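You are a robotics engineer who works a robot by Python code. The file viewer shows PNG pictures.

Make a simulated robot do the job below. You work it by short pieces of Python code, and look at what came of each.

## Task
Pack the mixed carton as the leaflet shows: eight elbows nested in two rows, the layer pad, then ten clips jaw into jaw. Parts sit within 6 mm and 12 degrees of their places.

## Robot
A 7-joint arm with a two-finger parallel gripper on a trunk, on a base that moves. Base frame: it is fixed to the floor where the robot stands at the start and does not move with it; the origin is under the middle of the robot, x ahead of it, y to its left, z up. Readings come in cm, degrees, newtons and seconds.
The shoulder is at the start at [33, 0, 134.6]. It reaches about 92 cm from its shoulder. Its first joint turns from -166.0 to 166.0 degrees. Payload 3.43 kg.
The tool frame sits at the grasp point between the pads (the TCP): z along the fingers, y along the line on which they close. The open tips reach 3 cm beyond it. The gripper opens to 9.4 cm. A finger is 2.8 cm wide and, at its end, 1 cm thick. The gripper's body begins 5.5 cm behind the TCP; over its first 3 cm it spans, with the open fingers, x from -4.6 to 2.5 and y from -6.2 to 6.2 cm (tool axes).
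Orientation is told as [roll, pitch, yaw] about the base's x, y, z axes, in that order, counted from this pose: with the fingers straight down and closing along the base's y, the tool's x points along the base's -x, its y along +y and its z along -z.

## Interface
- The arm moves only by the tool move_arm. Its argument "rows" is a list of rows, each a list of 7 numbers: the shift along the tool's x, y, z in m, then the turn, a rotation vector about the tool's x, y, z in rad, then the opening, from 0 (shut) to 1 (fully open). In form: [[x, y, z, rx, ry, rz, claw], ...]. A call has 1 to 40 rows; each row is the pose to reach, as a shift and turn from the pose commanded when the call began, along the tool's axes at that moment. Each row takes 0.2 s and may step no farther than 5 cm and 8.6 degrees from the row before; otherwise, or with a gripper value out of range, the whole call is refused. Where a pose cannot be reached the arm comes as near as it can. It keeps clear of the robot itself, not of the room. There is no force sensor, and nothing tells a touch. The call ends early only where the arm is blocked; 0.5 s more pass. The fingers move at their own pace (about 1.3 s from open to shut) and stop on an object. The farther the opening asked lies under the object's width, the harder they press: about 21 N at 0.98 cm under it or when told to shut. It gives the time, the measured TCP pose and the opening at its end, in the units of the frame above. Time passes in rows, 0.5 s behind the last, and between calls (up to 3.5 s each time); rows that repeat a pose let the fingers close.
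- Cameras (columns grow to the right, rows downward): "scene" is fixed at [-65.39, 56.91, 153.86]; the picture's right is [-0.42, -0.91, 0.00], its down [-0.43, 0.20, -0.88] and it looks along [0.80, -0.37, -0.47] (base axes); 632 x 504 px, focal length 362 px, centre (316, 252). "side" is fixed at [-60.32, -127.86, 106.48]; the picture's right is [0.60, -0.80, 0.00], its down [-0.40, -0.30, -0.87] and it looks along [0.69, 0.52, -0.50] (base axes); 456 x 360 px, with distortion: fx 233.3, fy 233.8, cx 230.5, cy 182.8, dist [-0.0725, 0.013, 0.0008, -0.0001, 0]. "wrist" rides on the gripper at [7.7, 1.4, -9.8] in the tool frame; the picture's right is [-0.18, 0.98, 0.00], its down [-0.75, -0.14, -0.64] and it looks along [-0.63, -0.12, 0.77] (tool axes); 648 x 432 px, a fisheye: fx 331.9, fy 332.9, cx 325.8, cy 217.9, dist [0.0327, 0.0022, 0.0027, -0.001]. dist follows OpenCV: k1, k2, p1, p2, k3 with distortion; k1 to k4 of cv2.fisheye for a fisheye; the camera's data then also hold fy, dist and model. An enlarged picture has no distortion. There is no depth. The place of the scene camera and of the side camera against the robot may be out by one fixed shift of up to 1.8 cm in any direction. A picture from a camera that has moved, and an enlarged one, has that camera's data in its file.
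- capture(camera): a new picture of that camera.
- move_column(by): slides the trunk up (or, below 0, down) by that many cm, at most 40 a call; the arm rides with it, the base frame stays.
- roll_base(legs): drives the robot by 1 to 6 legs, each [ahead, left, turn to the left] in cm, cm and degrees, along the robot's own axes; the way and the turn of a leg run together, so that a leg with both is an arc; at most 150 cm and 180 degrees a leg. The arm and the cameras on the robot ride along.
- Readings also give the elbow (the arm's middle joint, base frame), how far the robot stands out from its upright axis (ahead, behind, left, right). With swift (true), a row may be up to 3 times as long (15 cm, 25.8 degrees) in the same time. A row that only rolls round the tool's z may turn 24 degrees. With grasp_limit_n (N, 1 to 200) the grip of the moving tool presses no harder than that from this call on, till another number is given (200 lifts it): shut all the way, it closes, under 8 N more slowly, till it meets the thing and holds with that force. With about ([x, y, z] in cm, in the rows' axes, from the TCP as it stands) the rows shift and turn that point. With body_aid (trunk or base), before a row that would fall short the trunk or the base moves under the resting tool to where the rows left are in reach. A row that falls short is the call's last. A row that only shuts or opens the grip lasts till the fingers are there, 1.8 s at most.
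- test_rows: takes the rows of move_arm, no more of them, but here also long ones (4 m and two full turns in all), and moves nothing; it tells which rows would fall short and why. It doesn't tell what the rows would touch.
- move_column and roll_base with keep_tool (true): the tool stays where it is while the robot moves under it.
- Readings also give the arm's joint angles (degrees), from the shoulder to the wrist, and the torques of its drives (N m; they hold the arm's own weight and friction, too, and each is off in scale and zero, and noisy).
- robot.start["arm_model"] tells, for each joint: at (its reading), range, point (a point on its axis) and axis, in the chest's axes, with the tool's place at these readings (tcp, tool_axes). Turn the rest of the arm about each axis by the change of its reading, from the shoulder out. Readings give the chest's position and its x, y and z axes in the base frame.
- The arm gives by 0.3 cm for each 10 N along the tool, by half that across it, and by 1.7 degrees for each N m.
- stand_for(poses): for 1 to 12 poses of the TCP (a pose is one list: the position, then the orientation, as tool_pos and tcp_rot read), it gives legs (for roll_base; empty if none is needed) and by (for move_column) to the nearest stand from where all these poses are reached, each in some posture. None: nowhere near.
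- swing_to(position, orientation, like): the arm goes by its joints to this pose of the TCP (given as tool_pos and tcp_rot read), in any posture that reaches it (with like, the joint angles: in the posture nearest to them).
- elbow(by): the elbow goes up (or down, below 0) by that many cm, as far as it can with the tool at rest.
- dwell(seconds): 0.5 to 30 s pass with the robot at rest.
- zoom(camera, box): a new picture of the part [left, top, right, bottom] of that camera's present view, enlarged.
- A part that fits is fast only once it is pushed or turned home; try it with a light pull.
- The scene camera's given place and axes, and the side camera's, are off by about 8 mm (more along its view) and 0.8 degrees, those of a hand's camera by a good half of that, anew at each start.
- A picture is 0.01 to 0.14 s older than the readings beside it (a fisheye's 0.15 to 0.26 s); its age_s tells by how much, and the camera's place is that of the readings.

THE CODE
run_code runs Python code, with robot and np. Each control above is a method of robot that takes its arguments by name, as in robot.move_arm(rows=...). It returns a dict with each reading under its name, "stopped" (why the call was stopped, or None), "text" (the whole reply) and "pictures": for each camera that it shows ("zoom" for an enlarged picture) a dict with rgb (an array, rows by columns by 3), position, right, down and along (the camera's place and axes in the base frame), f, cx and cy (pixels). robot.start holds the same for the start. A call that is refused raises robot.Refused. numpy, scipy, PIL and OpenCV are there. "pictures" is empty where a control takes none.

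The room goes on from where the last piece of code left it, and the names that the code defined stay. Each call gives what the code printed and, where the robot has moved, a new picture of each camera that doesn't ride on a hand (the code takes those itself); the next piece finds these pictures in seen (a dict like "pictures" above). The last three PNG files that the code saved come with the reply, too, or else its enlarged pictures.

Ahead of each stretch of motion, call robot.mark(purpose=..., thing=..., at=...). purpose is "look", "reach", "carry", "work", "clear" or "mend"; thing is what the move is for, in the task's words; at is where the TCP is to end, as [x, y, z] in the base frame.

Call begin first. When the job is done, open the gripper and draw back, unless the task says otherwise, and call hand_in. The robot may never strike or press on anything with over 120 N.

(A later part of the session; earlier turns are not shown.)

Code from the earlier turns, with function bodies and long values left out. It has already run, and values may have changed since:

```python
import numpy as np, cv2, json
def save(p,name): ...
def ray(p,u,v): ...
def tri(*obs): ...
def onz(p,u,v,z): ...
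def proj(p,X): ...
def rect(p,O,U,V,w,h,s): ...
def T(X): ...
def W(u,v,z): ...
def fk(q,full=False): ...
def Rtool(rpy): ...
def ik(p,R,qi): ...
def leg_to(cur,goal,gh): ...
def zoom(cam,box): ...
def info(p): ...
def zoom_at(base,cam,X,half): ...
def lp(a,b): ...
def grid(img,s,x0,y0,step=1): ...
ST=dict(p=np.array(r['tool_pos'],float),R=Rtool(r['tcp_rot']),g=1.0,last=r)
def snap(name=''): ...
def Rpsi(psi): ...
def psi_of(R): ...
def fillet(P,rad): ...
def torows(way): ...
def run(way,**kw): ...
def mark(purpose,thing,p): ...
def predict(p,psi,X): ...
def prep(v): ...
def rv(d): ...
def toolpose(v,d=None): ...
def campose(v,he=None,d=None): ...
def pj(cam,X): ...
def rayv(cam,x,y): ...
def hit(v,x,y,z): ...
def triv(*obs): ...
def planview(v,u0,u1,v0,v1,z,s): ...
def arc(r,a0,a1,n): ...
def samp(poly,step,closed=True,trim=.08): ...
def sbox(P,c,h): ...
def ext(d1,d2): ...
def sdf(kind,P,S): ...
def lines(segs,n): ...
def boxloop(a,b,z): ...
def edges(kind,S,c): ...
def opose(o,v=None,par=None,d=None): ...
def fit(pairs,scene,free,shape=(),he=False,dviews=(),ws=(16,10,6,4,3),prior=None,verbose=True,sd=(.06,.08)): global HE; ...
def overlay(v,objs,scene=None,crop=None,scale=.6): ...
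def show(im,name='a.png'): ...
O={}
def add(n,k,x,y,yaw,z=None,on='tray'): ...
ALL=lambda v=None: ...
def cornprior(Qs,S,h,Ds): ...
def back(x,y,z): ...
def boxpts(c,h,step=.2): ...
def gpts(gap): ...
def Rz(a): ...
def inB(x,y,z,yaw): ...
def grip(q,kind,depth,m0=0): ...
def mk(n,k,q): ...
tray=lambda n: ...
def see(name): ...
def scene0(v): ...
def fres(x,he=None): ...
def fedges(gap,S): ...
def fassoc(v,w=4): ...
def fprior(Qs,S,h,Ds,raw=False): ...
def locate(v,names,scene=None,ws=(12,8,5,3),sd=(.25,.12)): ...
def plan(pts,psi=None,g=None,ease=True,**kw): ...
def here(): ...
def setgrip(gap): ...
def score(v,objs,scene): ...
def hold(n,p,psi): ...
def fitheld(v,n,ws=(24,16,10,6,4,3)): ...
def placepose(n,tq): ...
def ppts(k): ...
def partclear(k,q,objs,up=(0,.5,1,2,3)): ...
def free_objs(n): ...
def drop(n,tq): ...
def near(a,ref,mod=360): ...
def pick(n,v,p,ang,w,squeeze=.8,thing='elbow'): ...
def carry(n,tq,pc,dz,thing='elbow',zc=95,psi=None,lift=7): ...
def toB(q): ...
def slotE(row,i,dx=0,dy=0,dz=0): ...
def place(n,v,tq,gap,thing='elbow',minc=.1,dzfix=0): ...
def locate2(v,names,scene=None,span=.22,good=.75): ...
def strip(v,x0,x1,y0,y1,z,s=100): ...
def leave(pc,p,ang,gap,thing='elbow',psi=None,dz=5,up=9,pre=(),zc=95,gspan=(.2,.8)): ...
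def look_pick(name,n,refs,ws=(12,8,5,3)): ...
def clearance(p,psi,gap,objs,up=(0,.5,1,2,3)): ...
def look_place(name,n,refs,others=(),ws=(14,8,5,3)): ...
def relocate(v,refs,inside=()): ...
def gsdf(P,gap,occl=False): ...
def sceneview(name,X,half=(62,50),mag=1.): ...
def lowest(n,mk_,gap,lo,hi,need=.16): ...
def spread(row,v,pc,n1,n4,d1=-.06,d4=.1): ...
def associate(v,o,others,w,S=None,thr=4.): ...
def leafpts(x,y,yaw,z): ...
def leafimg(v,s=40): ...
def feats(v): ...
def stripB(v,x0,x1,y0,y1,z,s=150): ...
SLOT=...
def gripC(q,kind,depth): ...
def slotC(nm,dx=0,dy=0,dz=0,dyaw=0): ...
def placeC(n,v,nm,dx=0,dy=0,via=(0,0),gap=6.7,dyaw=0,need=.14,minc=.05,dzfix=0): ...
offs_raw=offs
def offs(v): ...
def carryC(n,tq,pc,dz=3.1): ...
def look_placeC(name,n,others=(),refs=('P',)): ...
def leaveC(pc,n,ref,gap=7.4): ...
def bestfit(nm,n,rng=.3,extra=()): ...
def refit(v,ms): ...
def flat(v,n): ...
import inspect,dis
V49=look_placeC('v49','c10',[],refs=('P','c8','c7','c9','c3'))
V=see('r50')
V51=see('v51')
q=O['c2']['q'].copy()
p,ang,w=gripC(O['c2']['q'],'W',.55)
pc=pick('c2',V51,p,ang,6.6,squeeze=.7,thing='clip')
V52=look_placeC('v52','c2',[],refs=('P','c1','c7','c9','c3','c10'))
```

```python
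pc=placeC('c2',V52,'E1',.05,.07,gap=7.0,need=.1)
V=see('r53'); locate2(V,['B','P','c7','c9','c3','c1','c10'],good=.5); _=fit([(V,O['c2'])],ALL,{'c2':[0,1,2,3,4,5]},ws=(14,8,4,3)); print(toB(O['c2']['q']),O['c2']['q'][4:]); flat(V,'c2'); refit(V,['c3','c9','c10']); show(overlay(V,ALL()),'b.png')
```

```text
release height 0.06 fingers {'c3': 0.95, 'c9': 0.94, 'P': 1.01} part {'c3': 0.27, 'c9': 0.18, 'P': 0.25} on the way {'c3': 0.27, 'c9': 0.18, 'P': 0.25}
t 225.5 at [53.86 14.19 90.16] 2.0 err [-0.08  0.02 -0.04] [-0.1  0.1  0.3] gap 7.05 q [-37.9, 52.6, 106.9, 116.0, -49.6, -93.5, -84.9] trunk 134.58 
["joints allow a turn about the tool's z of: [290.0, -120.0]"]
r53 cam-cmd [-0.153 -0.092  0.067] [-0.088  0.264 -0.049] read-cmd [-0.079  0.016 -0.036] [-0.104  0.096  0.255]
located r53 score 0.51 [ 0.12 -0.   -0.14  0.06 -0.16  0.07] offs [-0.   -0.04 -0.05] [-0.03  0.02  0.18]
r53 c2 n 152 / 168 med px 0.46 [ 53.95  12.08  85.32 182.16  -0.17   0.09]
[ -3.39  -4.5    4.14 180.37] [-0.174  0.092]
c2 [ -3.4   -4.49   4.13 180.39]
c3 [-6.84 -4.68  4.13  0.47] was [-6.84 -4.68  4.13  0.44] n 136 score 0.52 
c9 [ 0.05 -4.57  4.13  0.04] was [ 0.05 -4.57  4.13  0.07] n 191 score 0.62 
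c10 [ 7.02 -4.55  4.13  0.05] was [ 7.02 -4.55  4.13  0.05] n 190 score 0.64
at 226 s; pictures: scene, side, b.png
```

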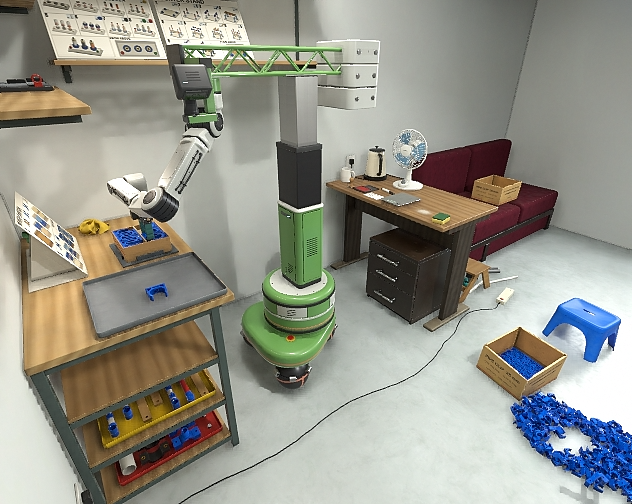

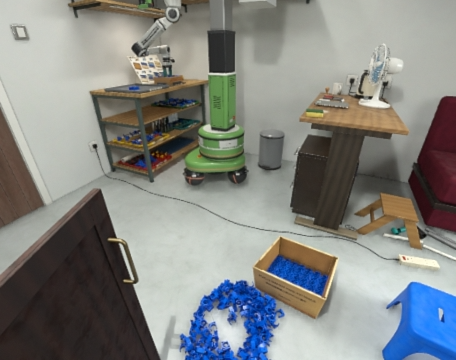

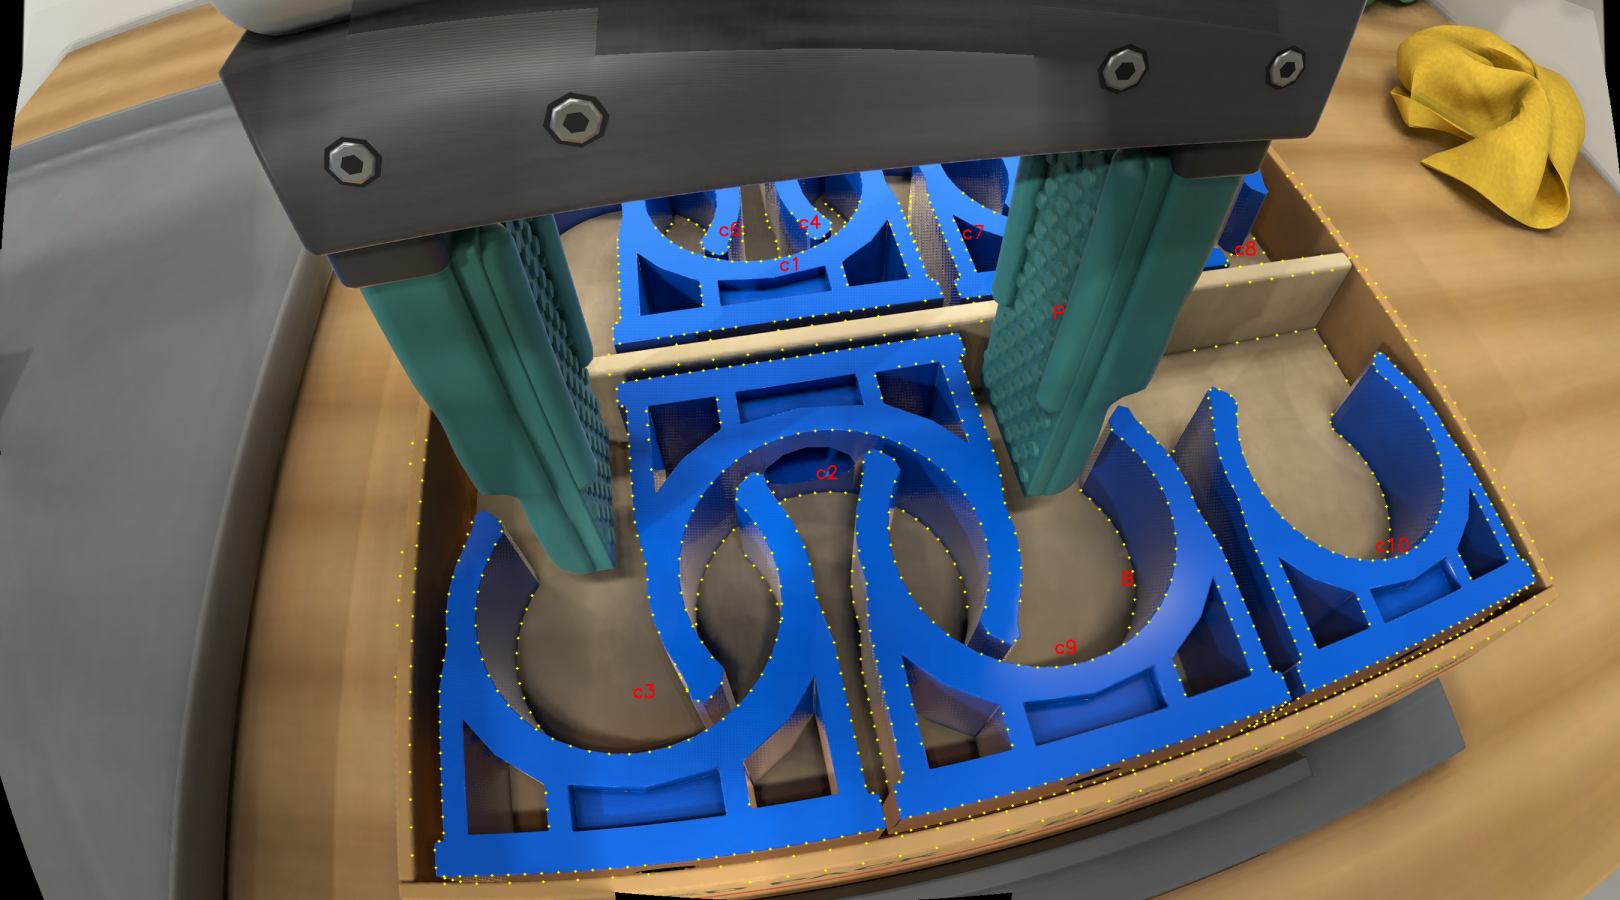

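```python
leaveC(pc,'c5',-92)
V54=see('v54')
q=O['c5']['q'].copy();_=fit([(V54,O['c5'])],ALL,{'c5':[0,1,3]},ws=(14,8,5,3));print(score(V54,[O['c5']],ALL()),O['c5']['q']-q)
p,ang,w=gripC(O['c5']['q'],'W',.5);print(p,ang,clearance(p,ang,7.4,free_objs(None)))
show(overlay(V54,ALL()))
```

```text
t 229.1 at [16.56 21.76 88.46] -92.2 err [ 0.16 -0.17  0.02] [-0.1 -0.1  0.4] gap 7.4 q [-79.0, 80.8, 123.2, 100.7, -72.7, -60.1, 62.8] trunk 134.34 
["joints allow a turn about the tool's z of: [30.0, -290.0]"]
v54 cam-cmd [ 0.02  -0.188 -0.183] [-0.027  0.061  0.181] read-cmd [ 0.161 -0.168  0.025] [-0.103 -0.096  0.417]
v54 c5 n 122 / 184 med px 0.97 [14.51 21.79 80.26 88.    0.    0.  ]
0.2927925520062589 [ 0.    -0.048  0.     0.222  0.     0.   ]
[16.562 21.716 85.005] 88.00491446267426 {'c5': 0.43}
at 229 s; pictures: scene, side, a.png
```

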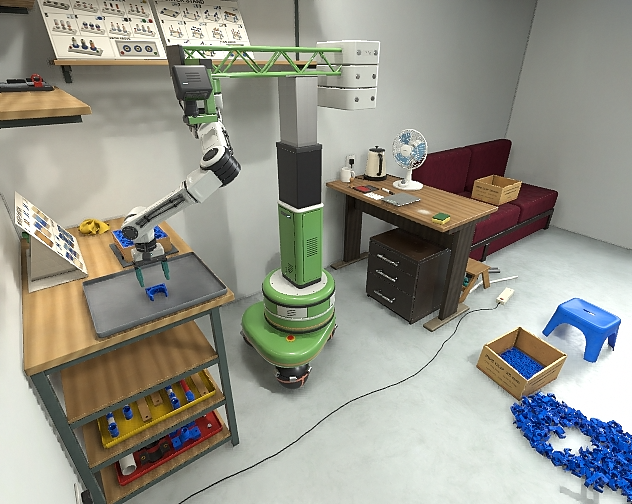

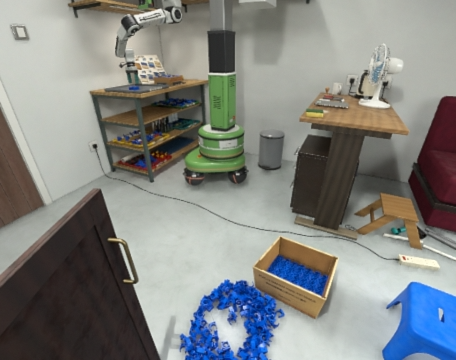

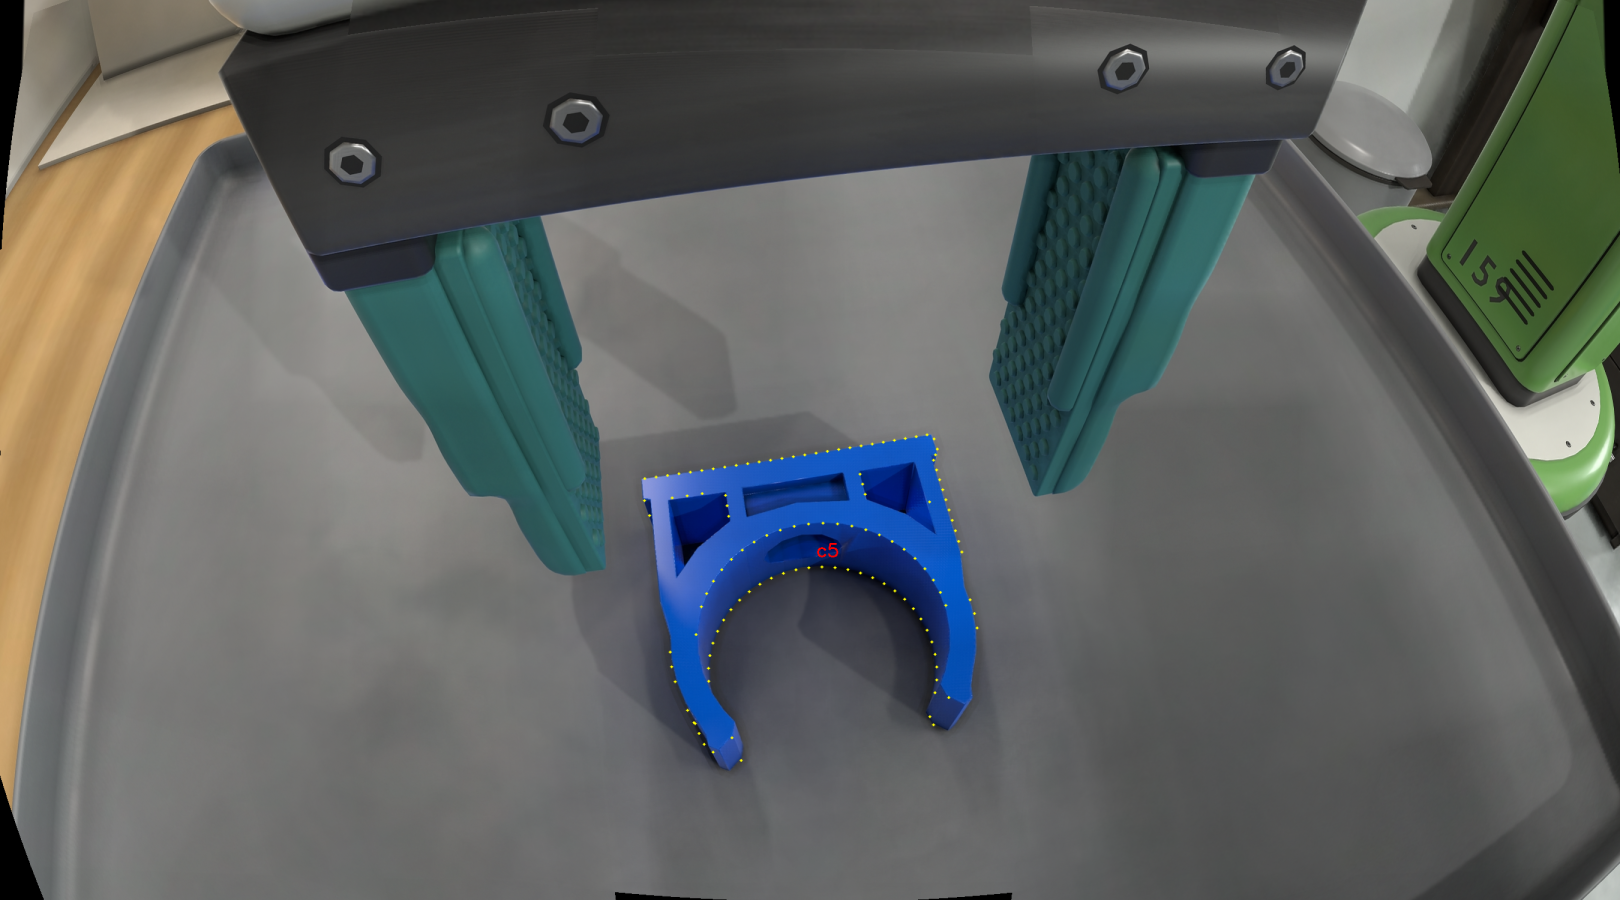

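```python
locate2(V54,['c5'],good=.6)
_=fit([(V54,O['c5'])],ALL,{'c5':[0,1,3]},ws=(6,4,3));s_=score(V54,[O['c5']],ALL());print(s_,offs_raw(V54))
assert s_>.45
p,ang,w=gripC(O['c5']['q'],'W',.5)
pc=pick('c5',V54,p,ang,6.6,squeeze=.7,thing='clip')
assert ST['last']['finger_gap']>6.3
carryC('c5',slotC('E2',0,.15),pc,dz=3.0)
V55=look_placeC('v55','c5',[],refs=('P','c2','c7','c9','c3','c10'))
refit(V55,['c2','c9','c10','P'])
dx,dy=bestfit('E2','c5')
```

```text
located v54 score 0.62 [-0.12  0.03  0.21 -0.01  0.02  0.08] offs [-0.03 -0.15 -0.05] [-0.08  0.01  0.38]
v54 c5 n 178 / 184 med px 0.40 [14.51 21.79 80.26 87.92  0.    0.  ]
0.61628127240054 (array([-0.031, -0.148,  0.134]), array([-0.076,  0.005,  0.377]))
pick clear {'c5': 0.43}
t 231.0 at [16.59 21.86 85.06] -92.5 err [-0.02  0.   -0.04] [-0.2  0.1  0.1] gap 6.53 q [-78.0, 77.1, 124.8, 96.3, -70.7, -58.2, 64.4] trunk 134.34 
["joints allow a turn about the tool's z of: [80.0, -290.0]"]
t 235.1 at [60.72 14.35 93.05] 1.8 err [ 0.16 -0.11 -0.06] [-0.1 -0.  -0.1] gap 6.53 q [-22.8, 51.5, 96.5, 111.3, -51.9, -98.2, -89.5] trunk 134.58 
["joints allow a turn about the tool's z of: [280.0, -100.0]"]
v55 cam-cmd [ 0.106 -0.107 -0.177] [-0.095  0.13  -0.419] read-cmd [ 0.159 -0.106 -0.061] [-0.1   -0.003 -0.087]
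v55 c5 n 155 / 163 med px 0.55 [  0.01  -2.09  -4.68 180.12  -0.14   0.01]
score 0.58
located v55 score 0.54 [ 0.05 -0.01  0.   -0.04 -0.02  0.11] offs [ 0.19 -0.11 -0.05] [-0.14  0.04 -0.15]
raw offs [ 0.186 -0.115 -0.115] {'B': np.float64(0.26), 'P': np.float64(0.24), 'c2': np.float64(0.63), 'c7': np.float64(0.58), 'c9': np.float64(0.56), 'c3': np.float64(0.62), 'c10': np.float64(0.61)}
c2 [ -3.39  -4.49   4.13 180.28] was [ -3.4   -4.49   4.13 180.39] n 139 score 0.66 
c9 [ 0.06 -4.57  4.13 -0.02] was [ 0.05 -4.57  4.13  0.04] n 178 score 0.58 
c10 [ 7.01 -4.56  4.13  0.1 ] was [ 7.02 -4.55  4.13  0.05] n 194 score 0.65 
P [0.09 0.13 4.13 0.17] was [0.09 0.17 4.13 0.25] n 28 score 0.56 KEPT OLD
best E2 (np.float64(0.1), np.float64(0.14), {'c2': 0.36, 'c7': 0.85, 'c9': 0.24, 'c10': 0.21, 'P': 0.21})
at 235 s; pictures: scene, side, a.png
```

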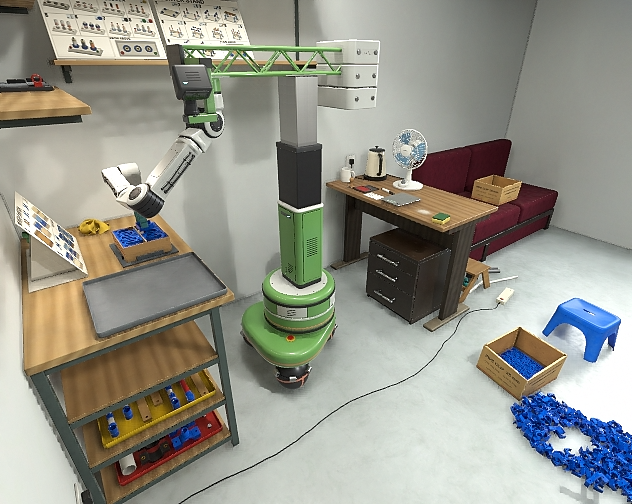

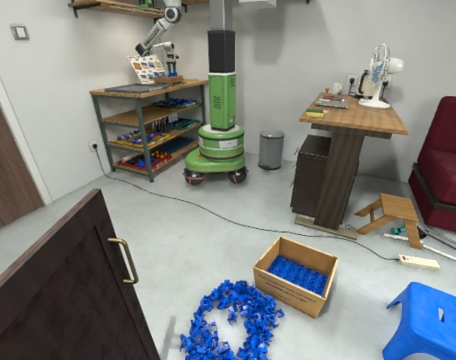

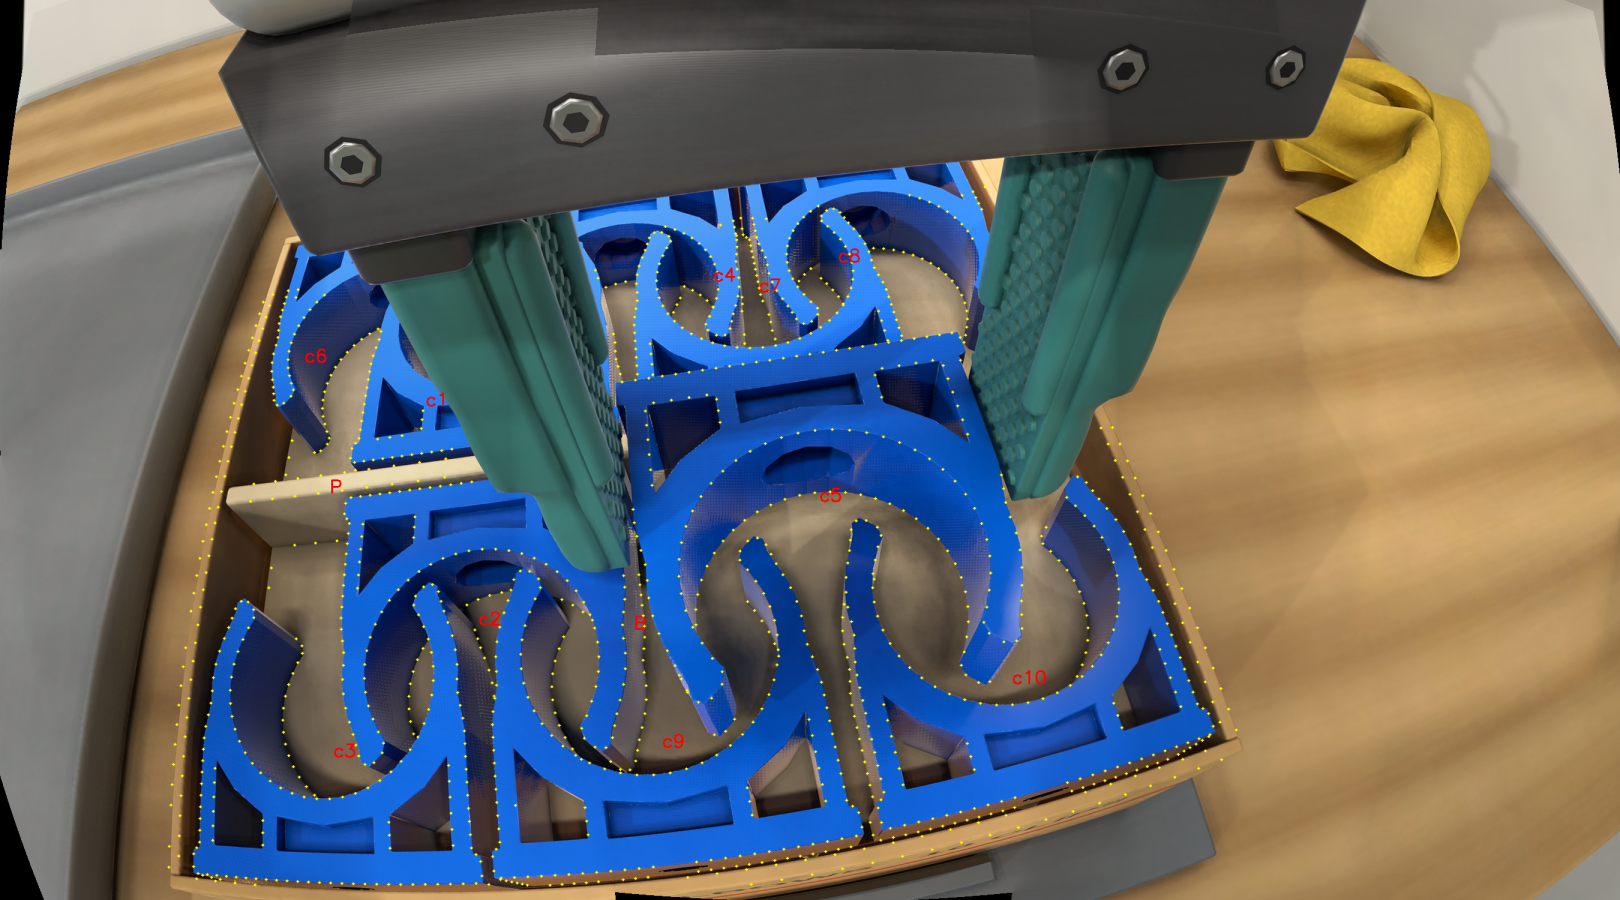

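```python
pc=placeC('c5',V55,'E2',.1,.09,gap=6.98,need=.2)
V=see('r56'); locate2(V,['B','P','c7','c9','c3','c2','c10'],good=.5); _=fit([(V,O['c5'])],ALL,{'c5':[0,1,2,3,4,5]},ws=(14,8,4,3)); print(toB(O['c5']['q']),O['c5']['q'][4:]); flat(V,'c5'); refit(V,['c2','c9','c10']); show(overlay(V,ALL()),'b.png')
```

```text
release height 0.76 fingers {'c2': 0.2, 'c9': 1.0, 'c10': 0.99, 'P': 0.98} part {'c2': 0.36, 'c7': 0.9, 'c9': 0.2, 'c10': 0.17, 'P': 0.26} on the way {'c2': 0.36, 'c7': 0.9, 'c9': 0.2, 'c10': 0.17, 'P': 0.26}
t 236.9 at [60.63 14.44 90.8 ] 1.8 err [0.06 0.04 0.01] [-0.2  0.1  0.4] gap 7.02 q [-23.6, 50.6, 98.9, 109.0, -50.2, -95.4, -88.8] trunk 134.54 
["joints allow a turn about the tool's z of: [280.0, -110.0]"]
r56 cam-cmd [ 0.026 -0.059  0.084] [-0.114  0.214  0.068] read-cmd [0.062 0.038 0.013] [-0.203  0.093  0.383]
located r56 score 0.52 [ 0.13 -0.1  -0.15  0.04  0.05  0.1 ] offs [ 0.18 -0.11 -0.05] [-0.12  0.2   0.33]
r56 c5 n 149 / 161 med px 0.51 [ 60.86  12.24  85.31 181.94  -0.27  -0.12]
[  3.51  -4.55   4.13 180.16] [-0.271 -0.122]
c5 [  3.51  -4.55   4.13 180.07]
c2 [ -3.39  -4.49   4.13 180.36] was [ -3.39  -4.49   4.13 180.28] n 124 score 0.59 
c9 [ 0.06 -4.57  4.13 -0.02] was [ 0.06 -4.57  4.13 -0.02] n 175 score 0.58 
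c10 [ 7.01 -4.56  4.13  0.08] was [ 7.01 -4.56  4.13  0.1 ] n 190 score 0.66
at 237 s; pictures: scene, side, b.png
```

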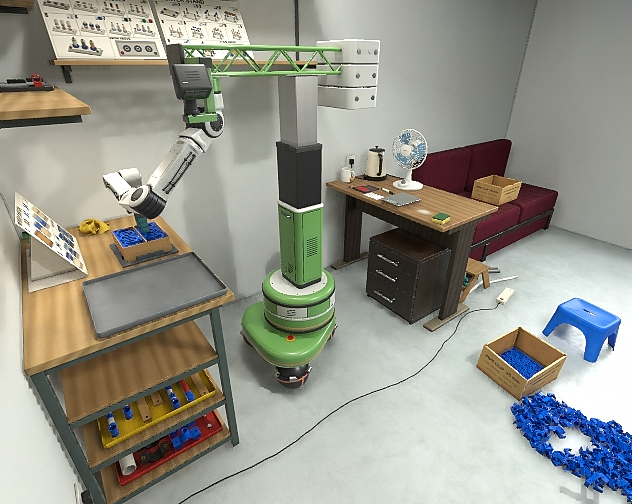

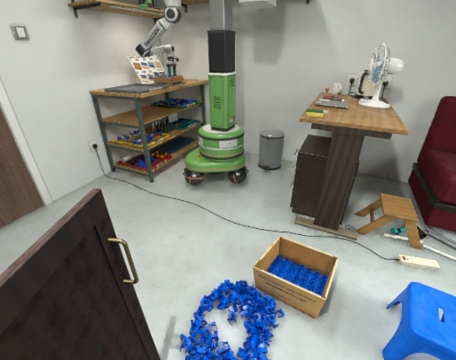

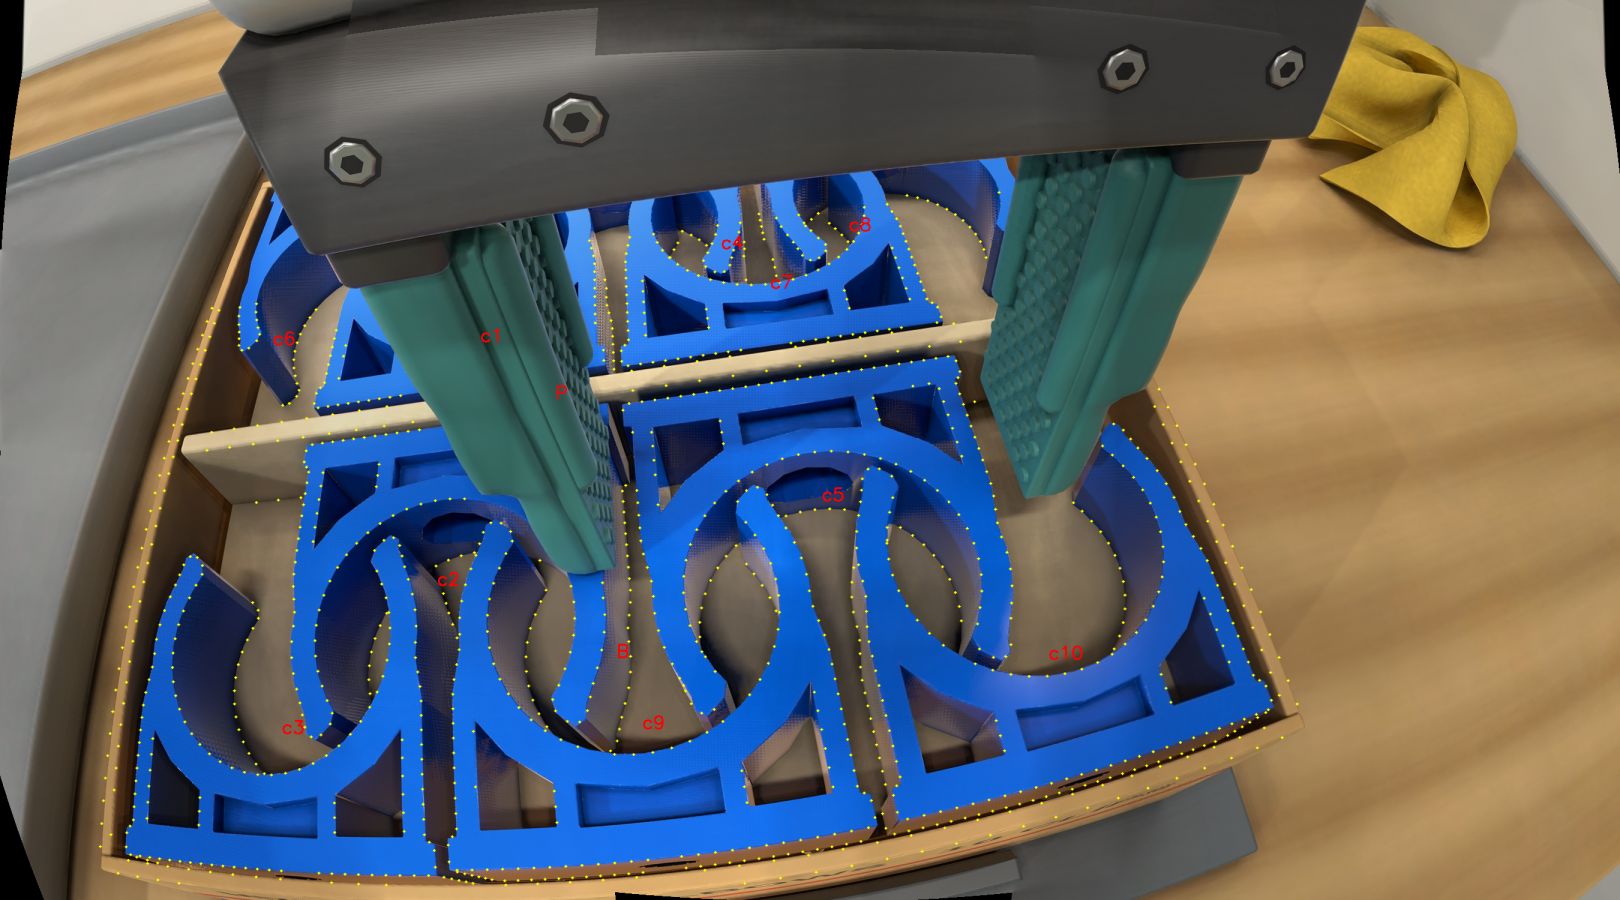

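```python
end=np.array([57.5,8.,108.])
way=plan([pc+[0,0,6],end],psi=1.8,g=1.0,rad=4,gspan=(.25,.9))
t=robot.test_rows(rows=torows(way[:40]))['text'];print(t[:200]);assert t.startswith('every row')
mark('clear','packed carton',end);run(way)
VF=see('final');CL=['c6','c4','c8','c1','c7','c3','c9','c10','c2','c5']
locate2(VF,['B','P']+CL,good=.45)
for n,s in zip(CL,['A1','A2','A3','B1','B2','D1','D2','D3','E1','E2']):
    q=O[n]['q'].copy();As=fit([(VF,O[n])],ALL,{n:[0,1,3]},ws=(6,4,3),verbose=False);b=toB(O[n]['q'])
    print(s,n,b,'off mm %.1f'%(10*np.hypot(b[0]-SLOT[s][0],b[1]-SLOT[s][1])),'deg %.1f'%((b[3]-SLOT[s][2]+180)%360-180),'score %.2f'%score(VF,[O[n]],ALL()))
show(overlay(VF,ALL()),'a.png')
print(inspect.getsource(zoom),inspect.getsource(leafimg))
```

```text
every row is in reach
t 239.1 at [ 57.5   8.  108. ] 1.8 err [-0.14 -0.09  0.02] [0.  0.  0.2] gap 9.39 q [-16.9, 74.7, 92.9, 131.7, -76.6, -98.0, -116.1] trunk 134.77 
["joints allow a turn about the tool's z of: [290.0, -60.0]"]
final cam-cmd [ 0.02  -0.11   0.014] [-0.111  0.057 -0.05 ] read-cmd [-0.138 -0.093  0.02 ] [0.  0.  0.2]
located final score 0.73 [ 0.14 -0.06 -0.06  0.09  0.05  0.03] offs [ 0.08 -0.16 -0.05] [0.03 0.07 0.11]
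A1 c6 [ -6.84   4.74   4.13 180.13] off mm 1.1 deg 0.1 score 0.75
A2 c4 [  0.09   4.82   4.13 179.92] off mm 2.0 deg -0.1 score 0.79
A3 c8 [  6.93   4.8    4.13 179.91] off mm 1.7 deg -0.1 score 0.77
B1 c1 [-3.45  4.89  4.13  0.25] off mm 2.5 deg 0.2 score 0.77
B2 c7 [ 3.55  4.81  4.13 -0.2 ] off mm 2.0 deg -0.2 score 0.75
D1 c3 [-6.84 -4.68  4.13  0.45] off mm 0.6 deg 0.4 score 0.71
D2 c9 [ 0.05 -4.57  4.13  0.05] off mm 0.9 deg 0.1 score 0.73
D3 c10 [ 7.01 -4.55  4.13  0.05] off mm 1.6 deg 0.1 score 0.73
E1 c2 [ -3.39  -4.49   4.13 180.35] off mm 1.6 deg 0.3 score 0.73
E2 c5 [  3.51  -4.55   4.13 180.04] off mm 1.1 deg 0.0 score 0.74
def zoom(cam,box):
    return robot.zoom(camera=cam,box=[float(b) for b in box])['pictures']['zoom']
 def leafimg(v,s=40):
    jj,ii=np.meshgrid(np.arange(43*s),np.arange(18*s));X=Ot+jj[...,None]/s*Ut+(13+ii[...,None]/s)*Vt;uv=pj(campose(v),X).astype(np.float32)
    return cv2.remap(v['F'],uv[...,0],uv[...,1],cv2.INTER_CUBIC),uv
at 239 s; pictures: scene, side, a.png
```

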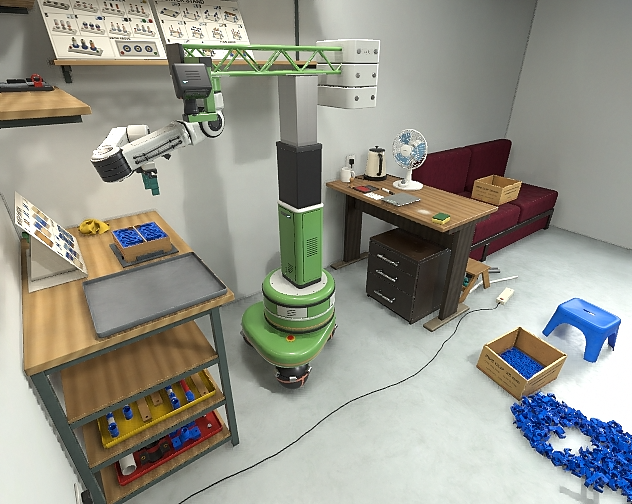

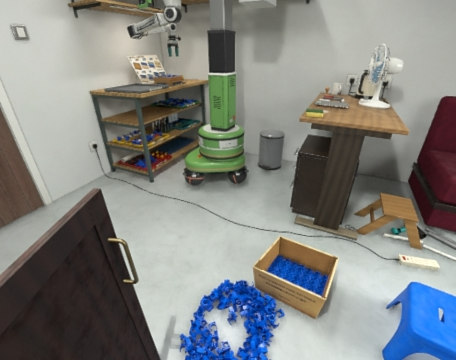

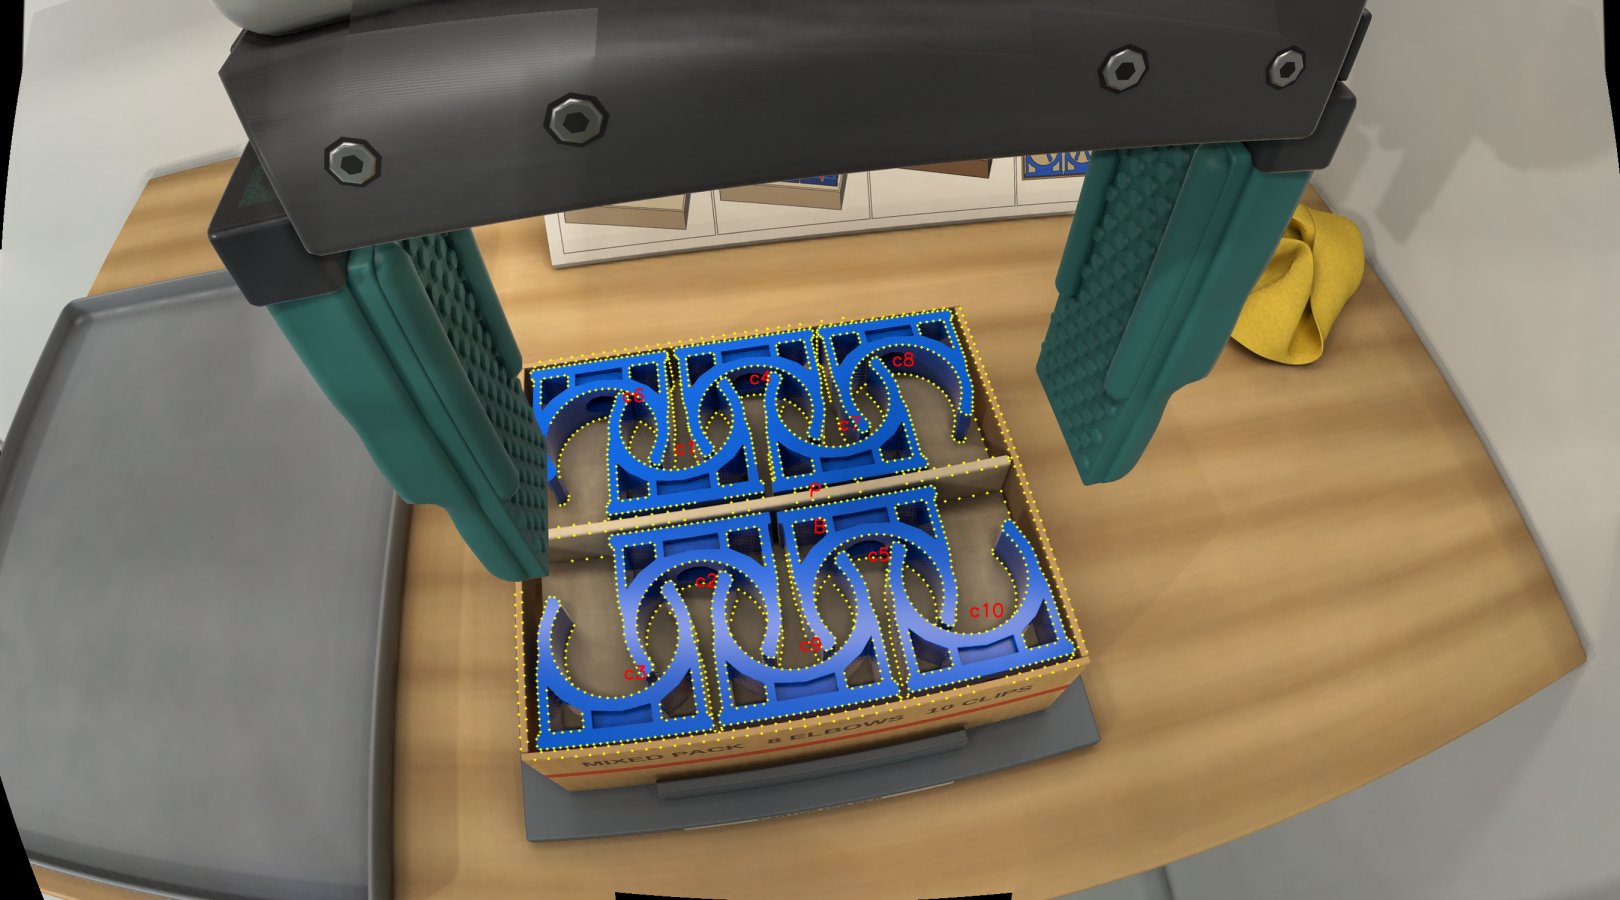

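```python
vs={k:v for k,v in globals().items() if isinstance(v,dict) and 'F' in v and isinstance(v.get('F'),np.ndarray)}
best=[]
for k,v in vs.items():
    try:
        im,uv=leafimg(v,s=6);g=im.mean(-1);best.append((float(((g>120)&(im[...,0]>=im[...,2]-10)).mean()),k))
    except Exception as e: pass
best.sort(reverse=True);print(best[:6])
ims=[leafimg(vs[k],s=36)[0] for _,k in best[:2]]
show(np.vstack(ims),'a.png')
a=robot.start['pictures']['scene']['rgb'];b=robot.capture(camera='scene')['pictures']['scene']['rgb']
show(cv2.resize(np.hstack([a,b]),None,fx=1.4,fy=1.4,interpolation=cv2.INTER_CUBIC),'b.png')
z=zoom('wrist',[190,110,460,360]);show(z['rgb'],'c.png')
```

```text
[(0.4348980763709446, 'V0'), (0.29676284811943726, 'V25'), (0.2922049956933678, 'V9'), (0.2507536606373816, 'V12'), (0.23589577950043067, 'V22'), (0.22645707723227104, 'V10')]
at 239 s; pictures: a.png, b.png, c.png
```

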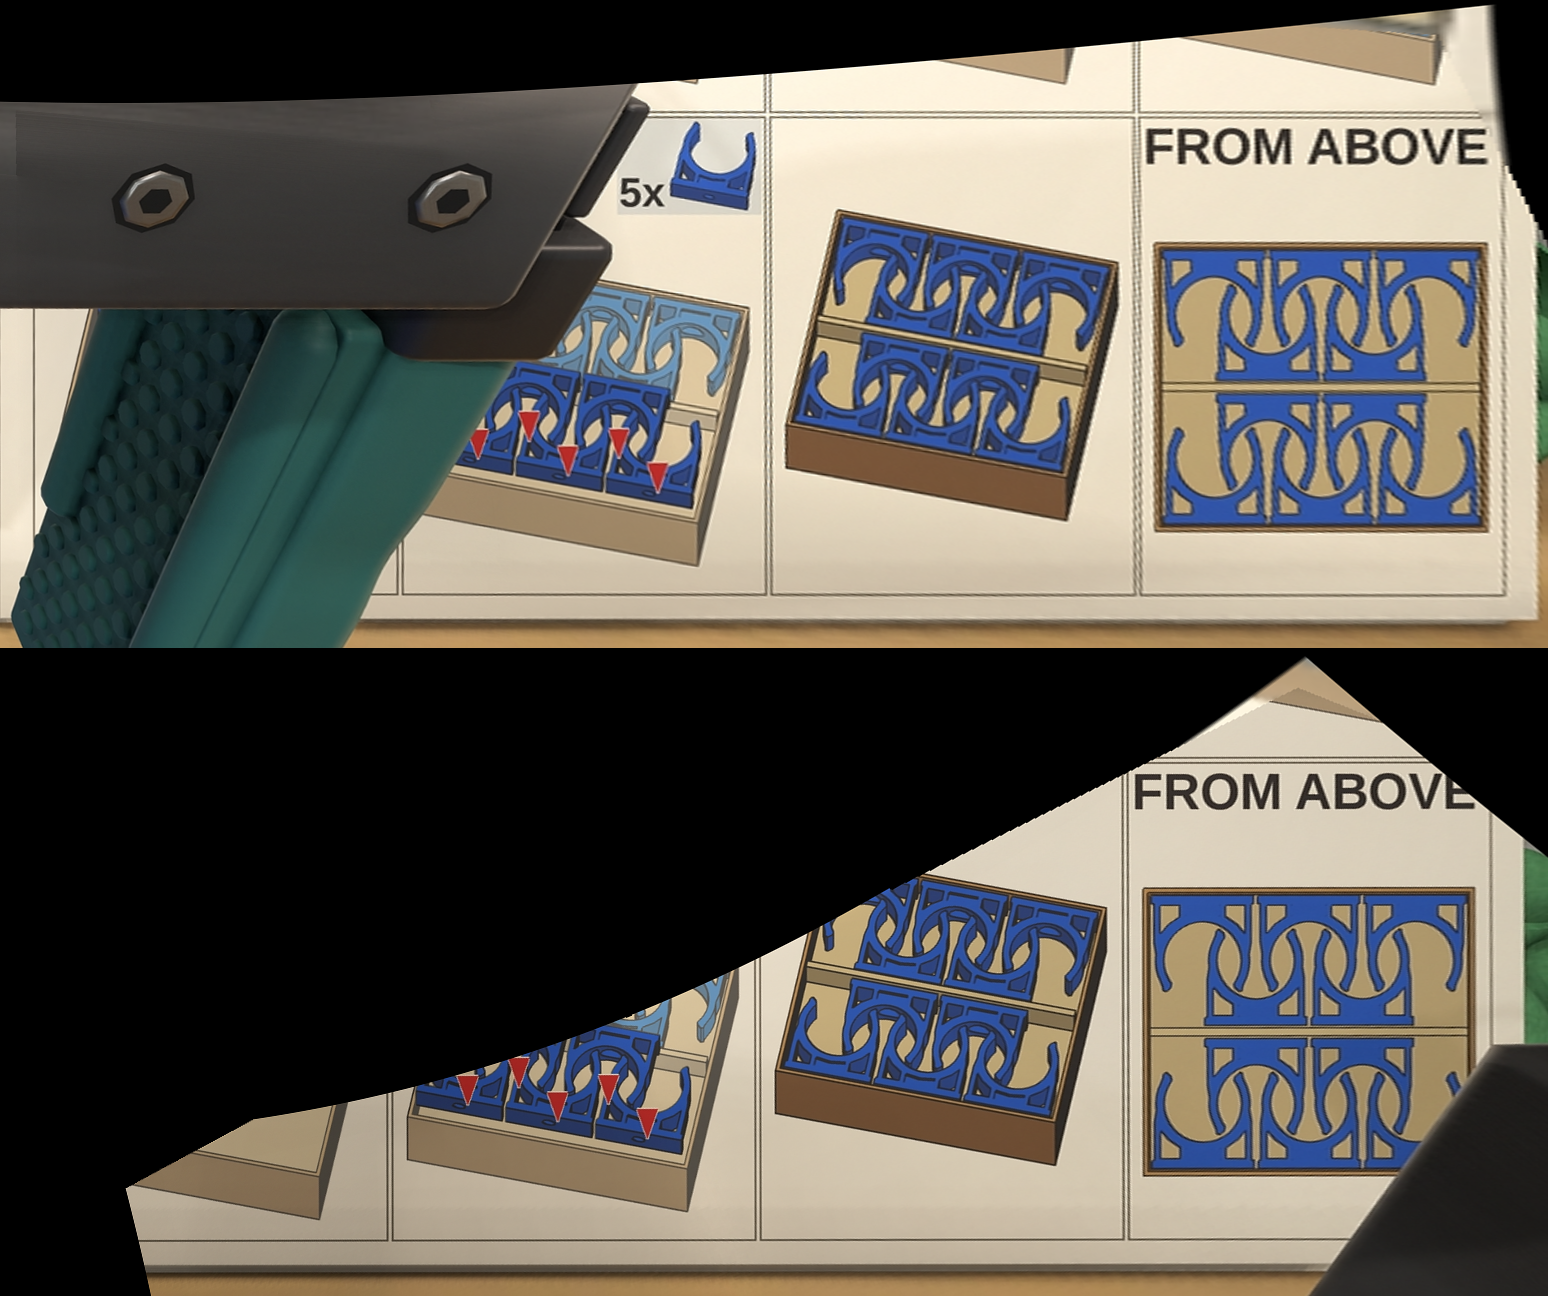

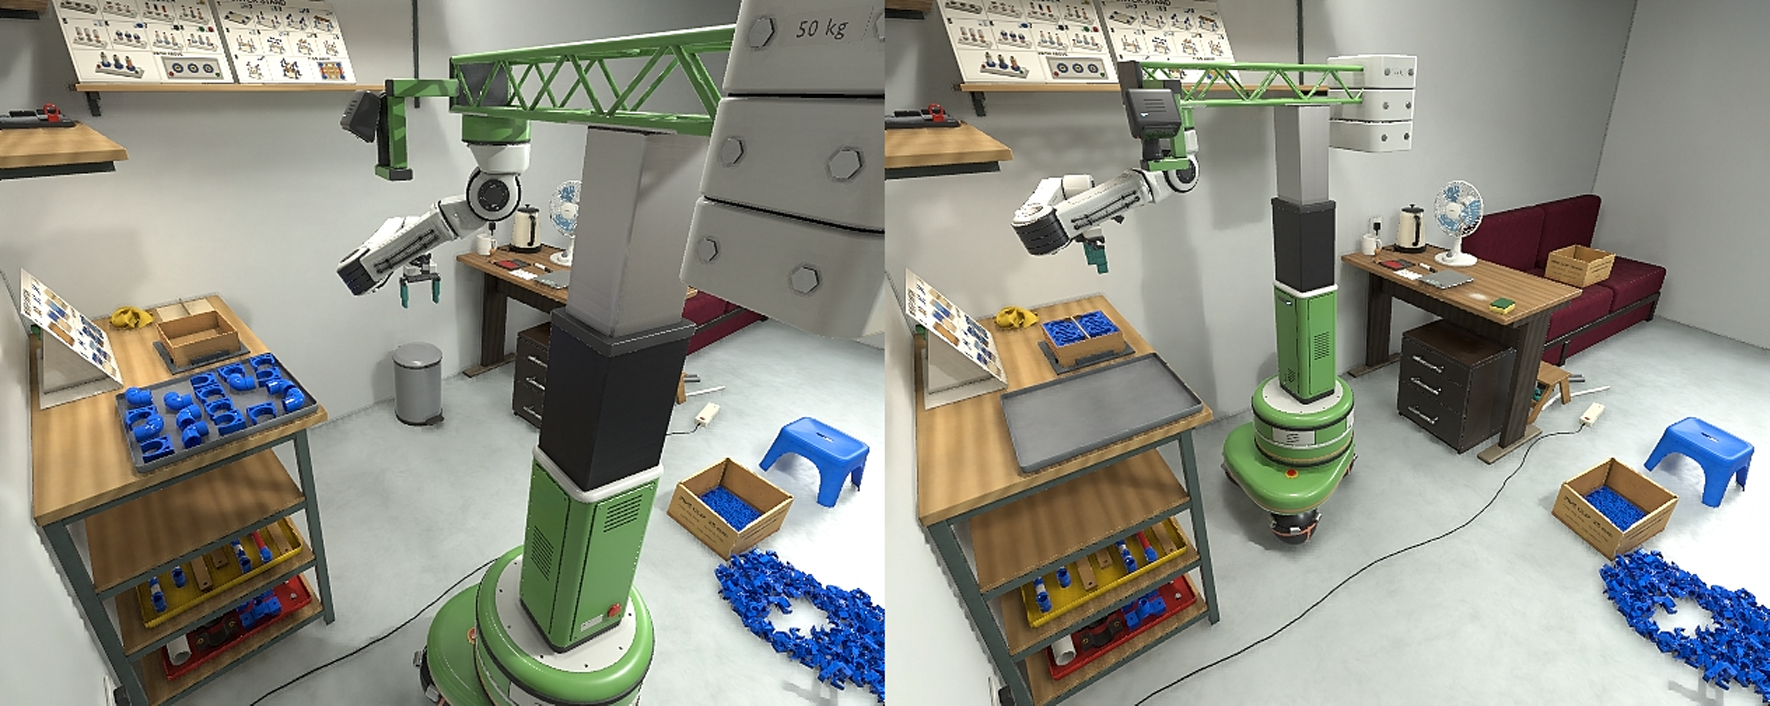

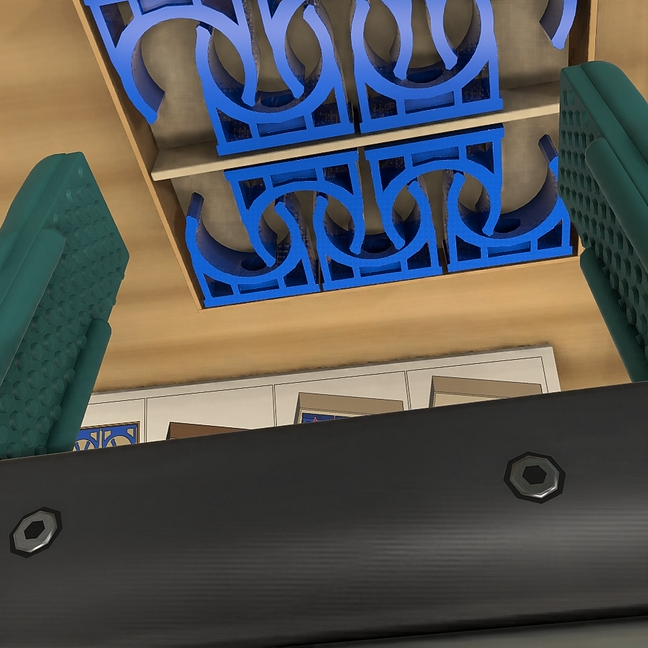

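Request:
hand_in()

```text
Handed in.
```

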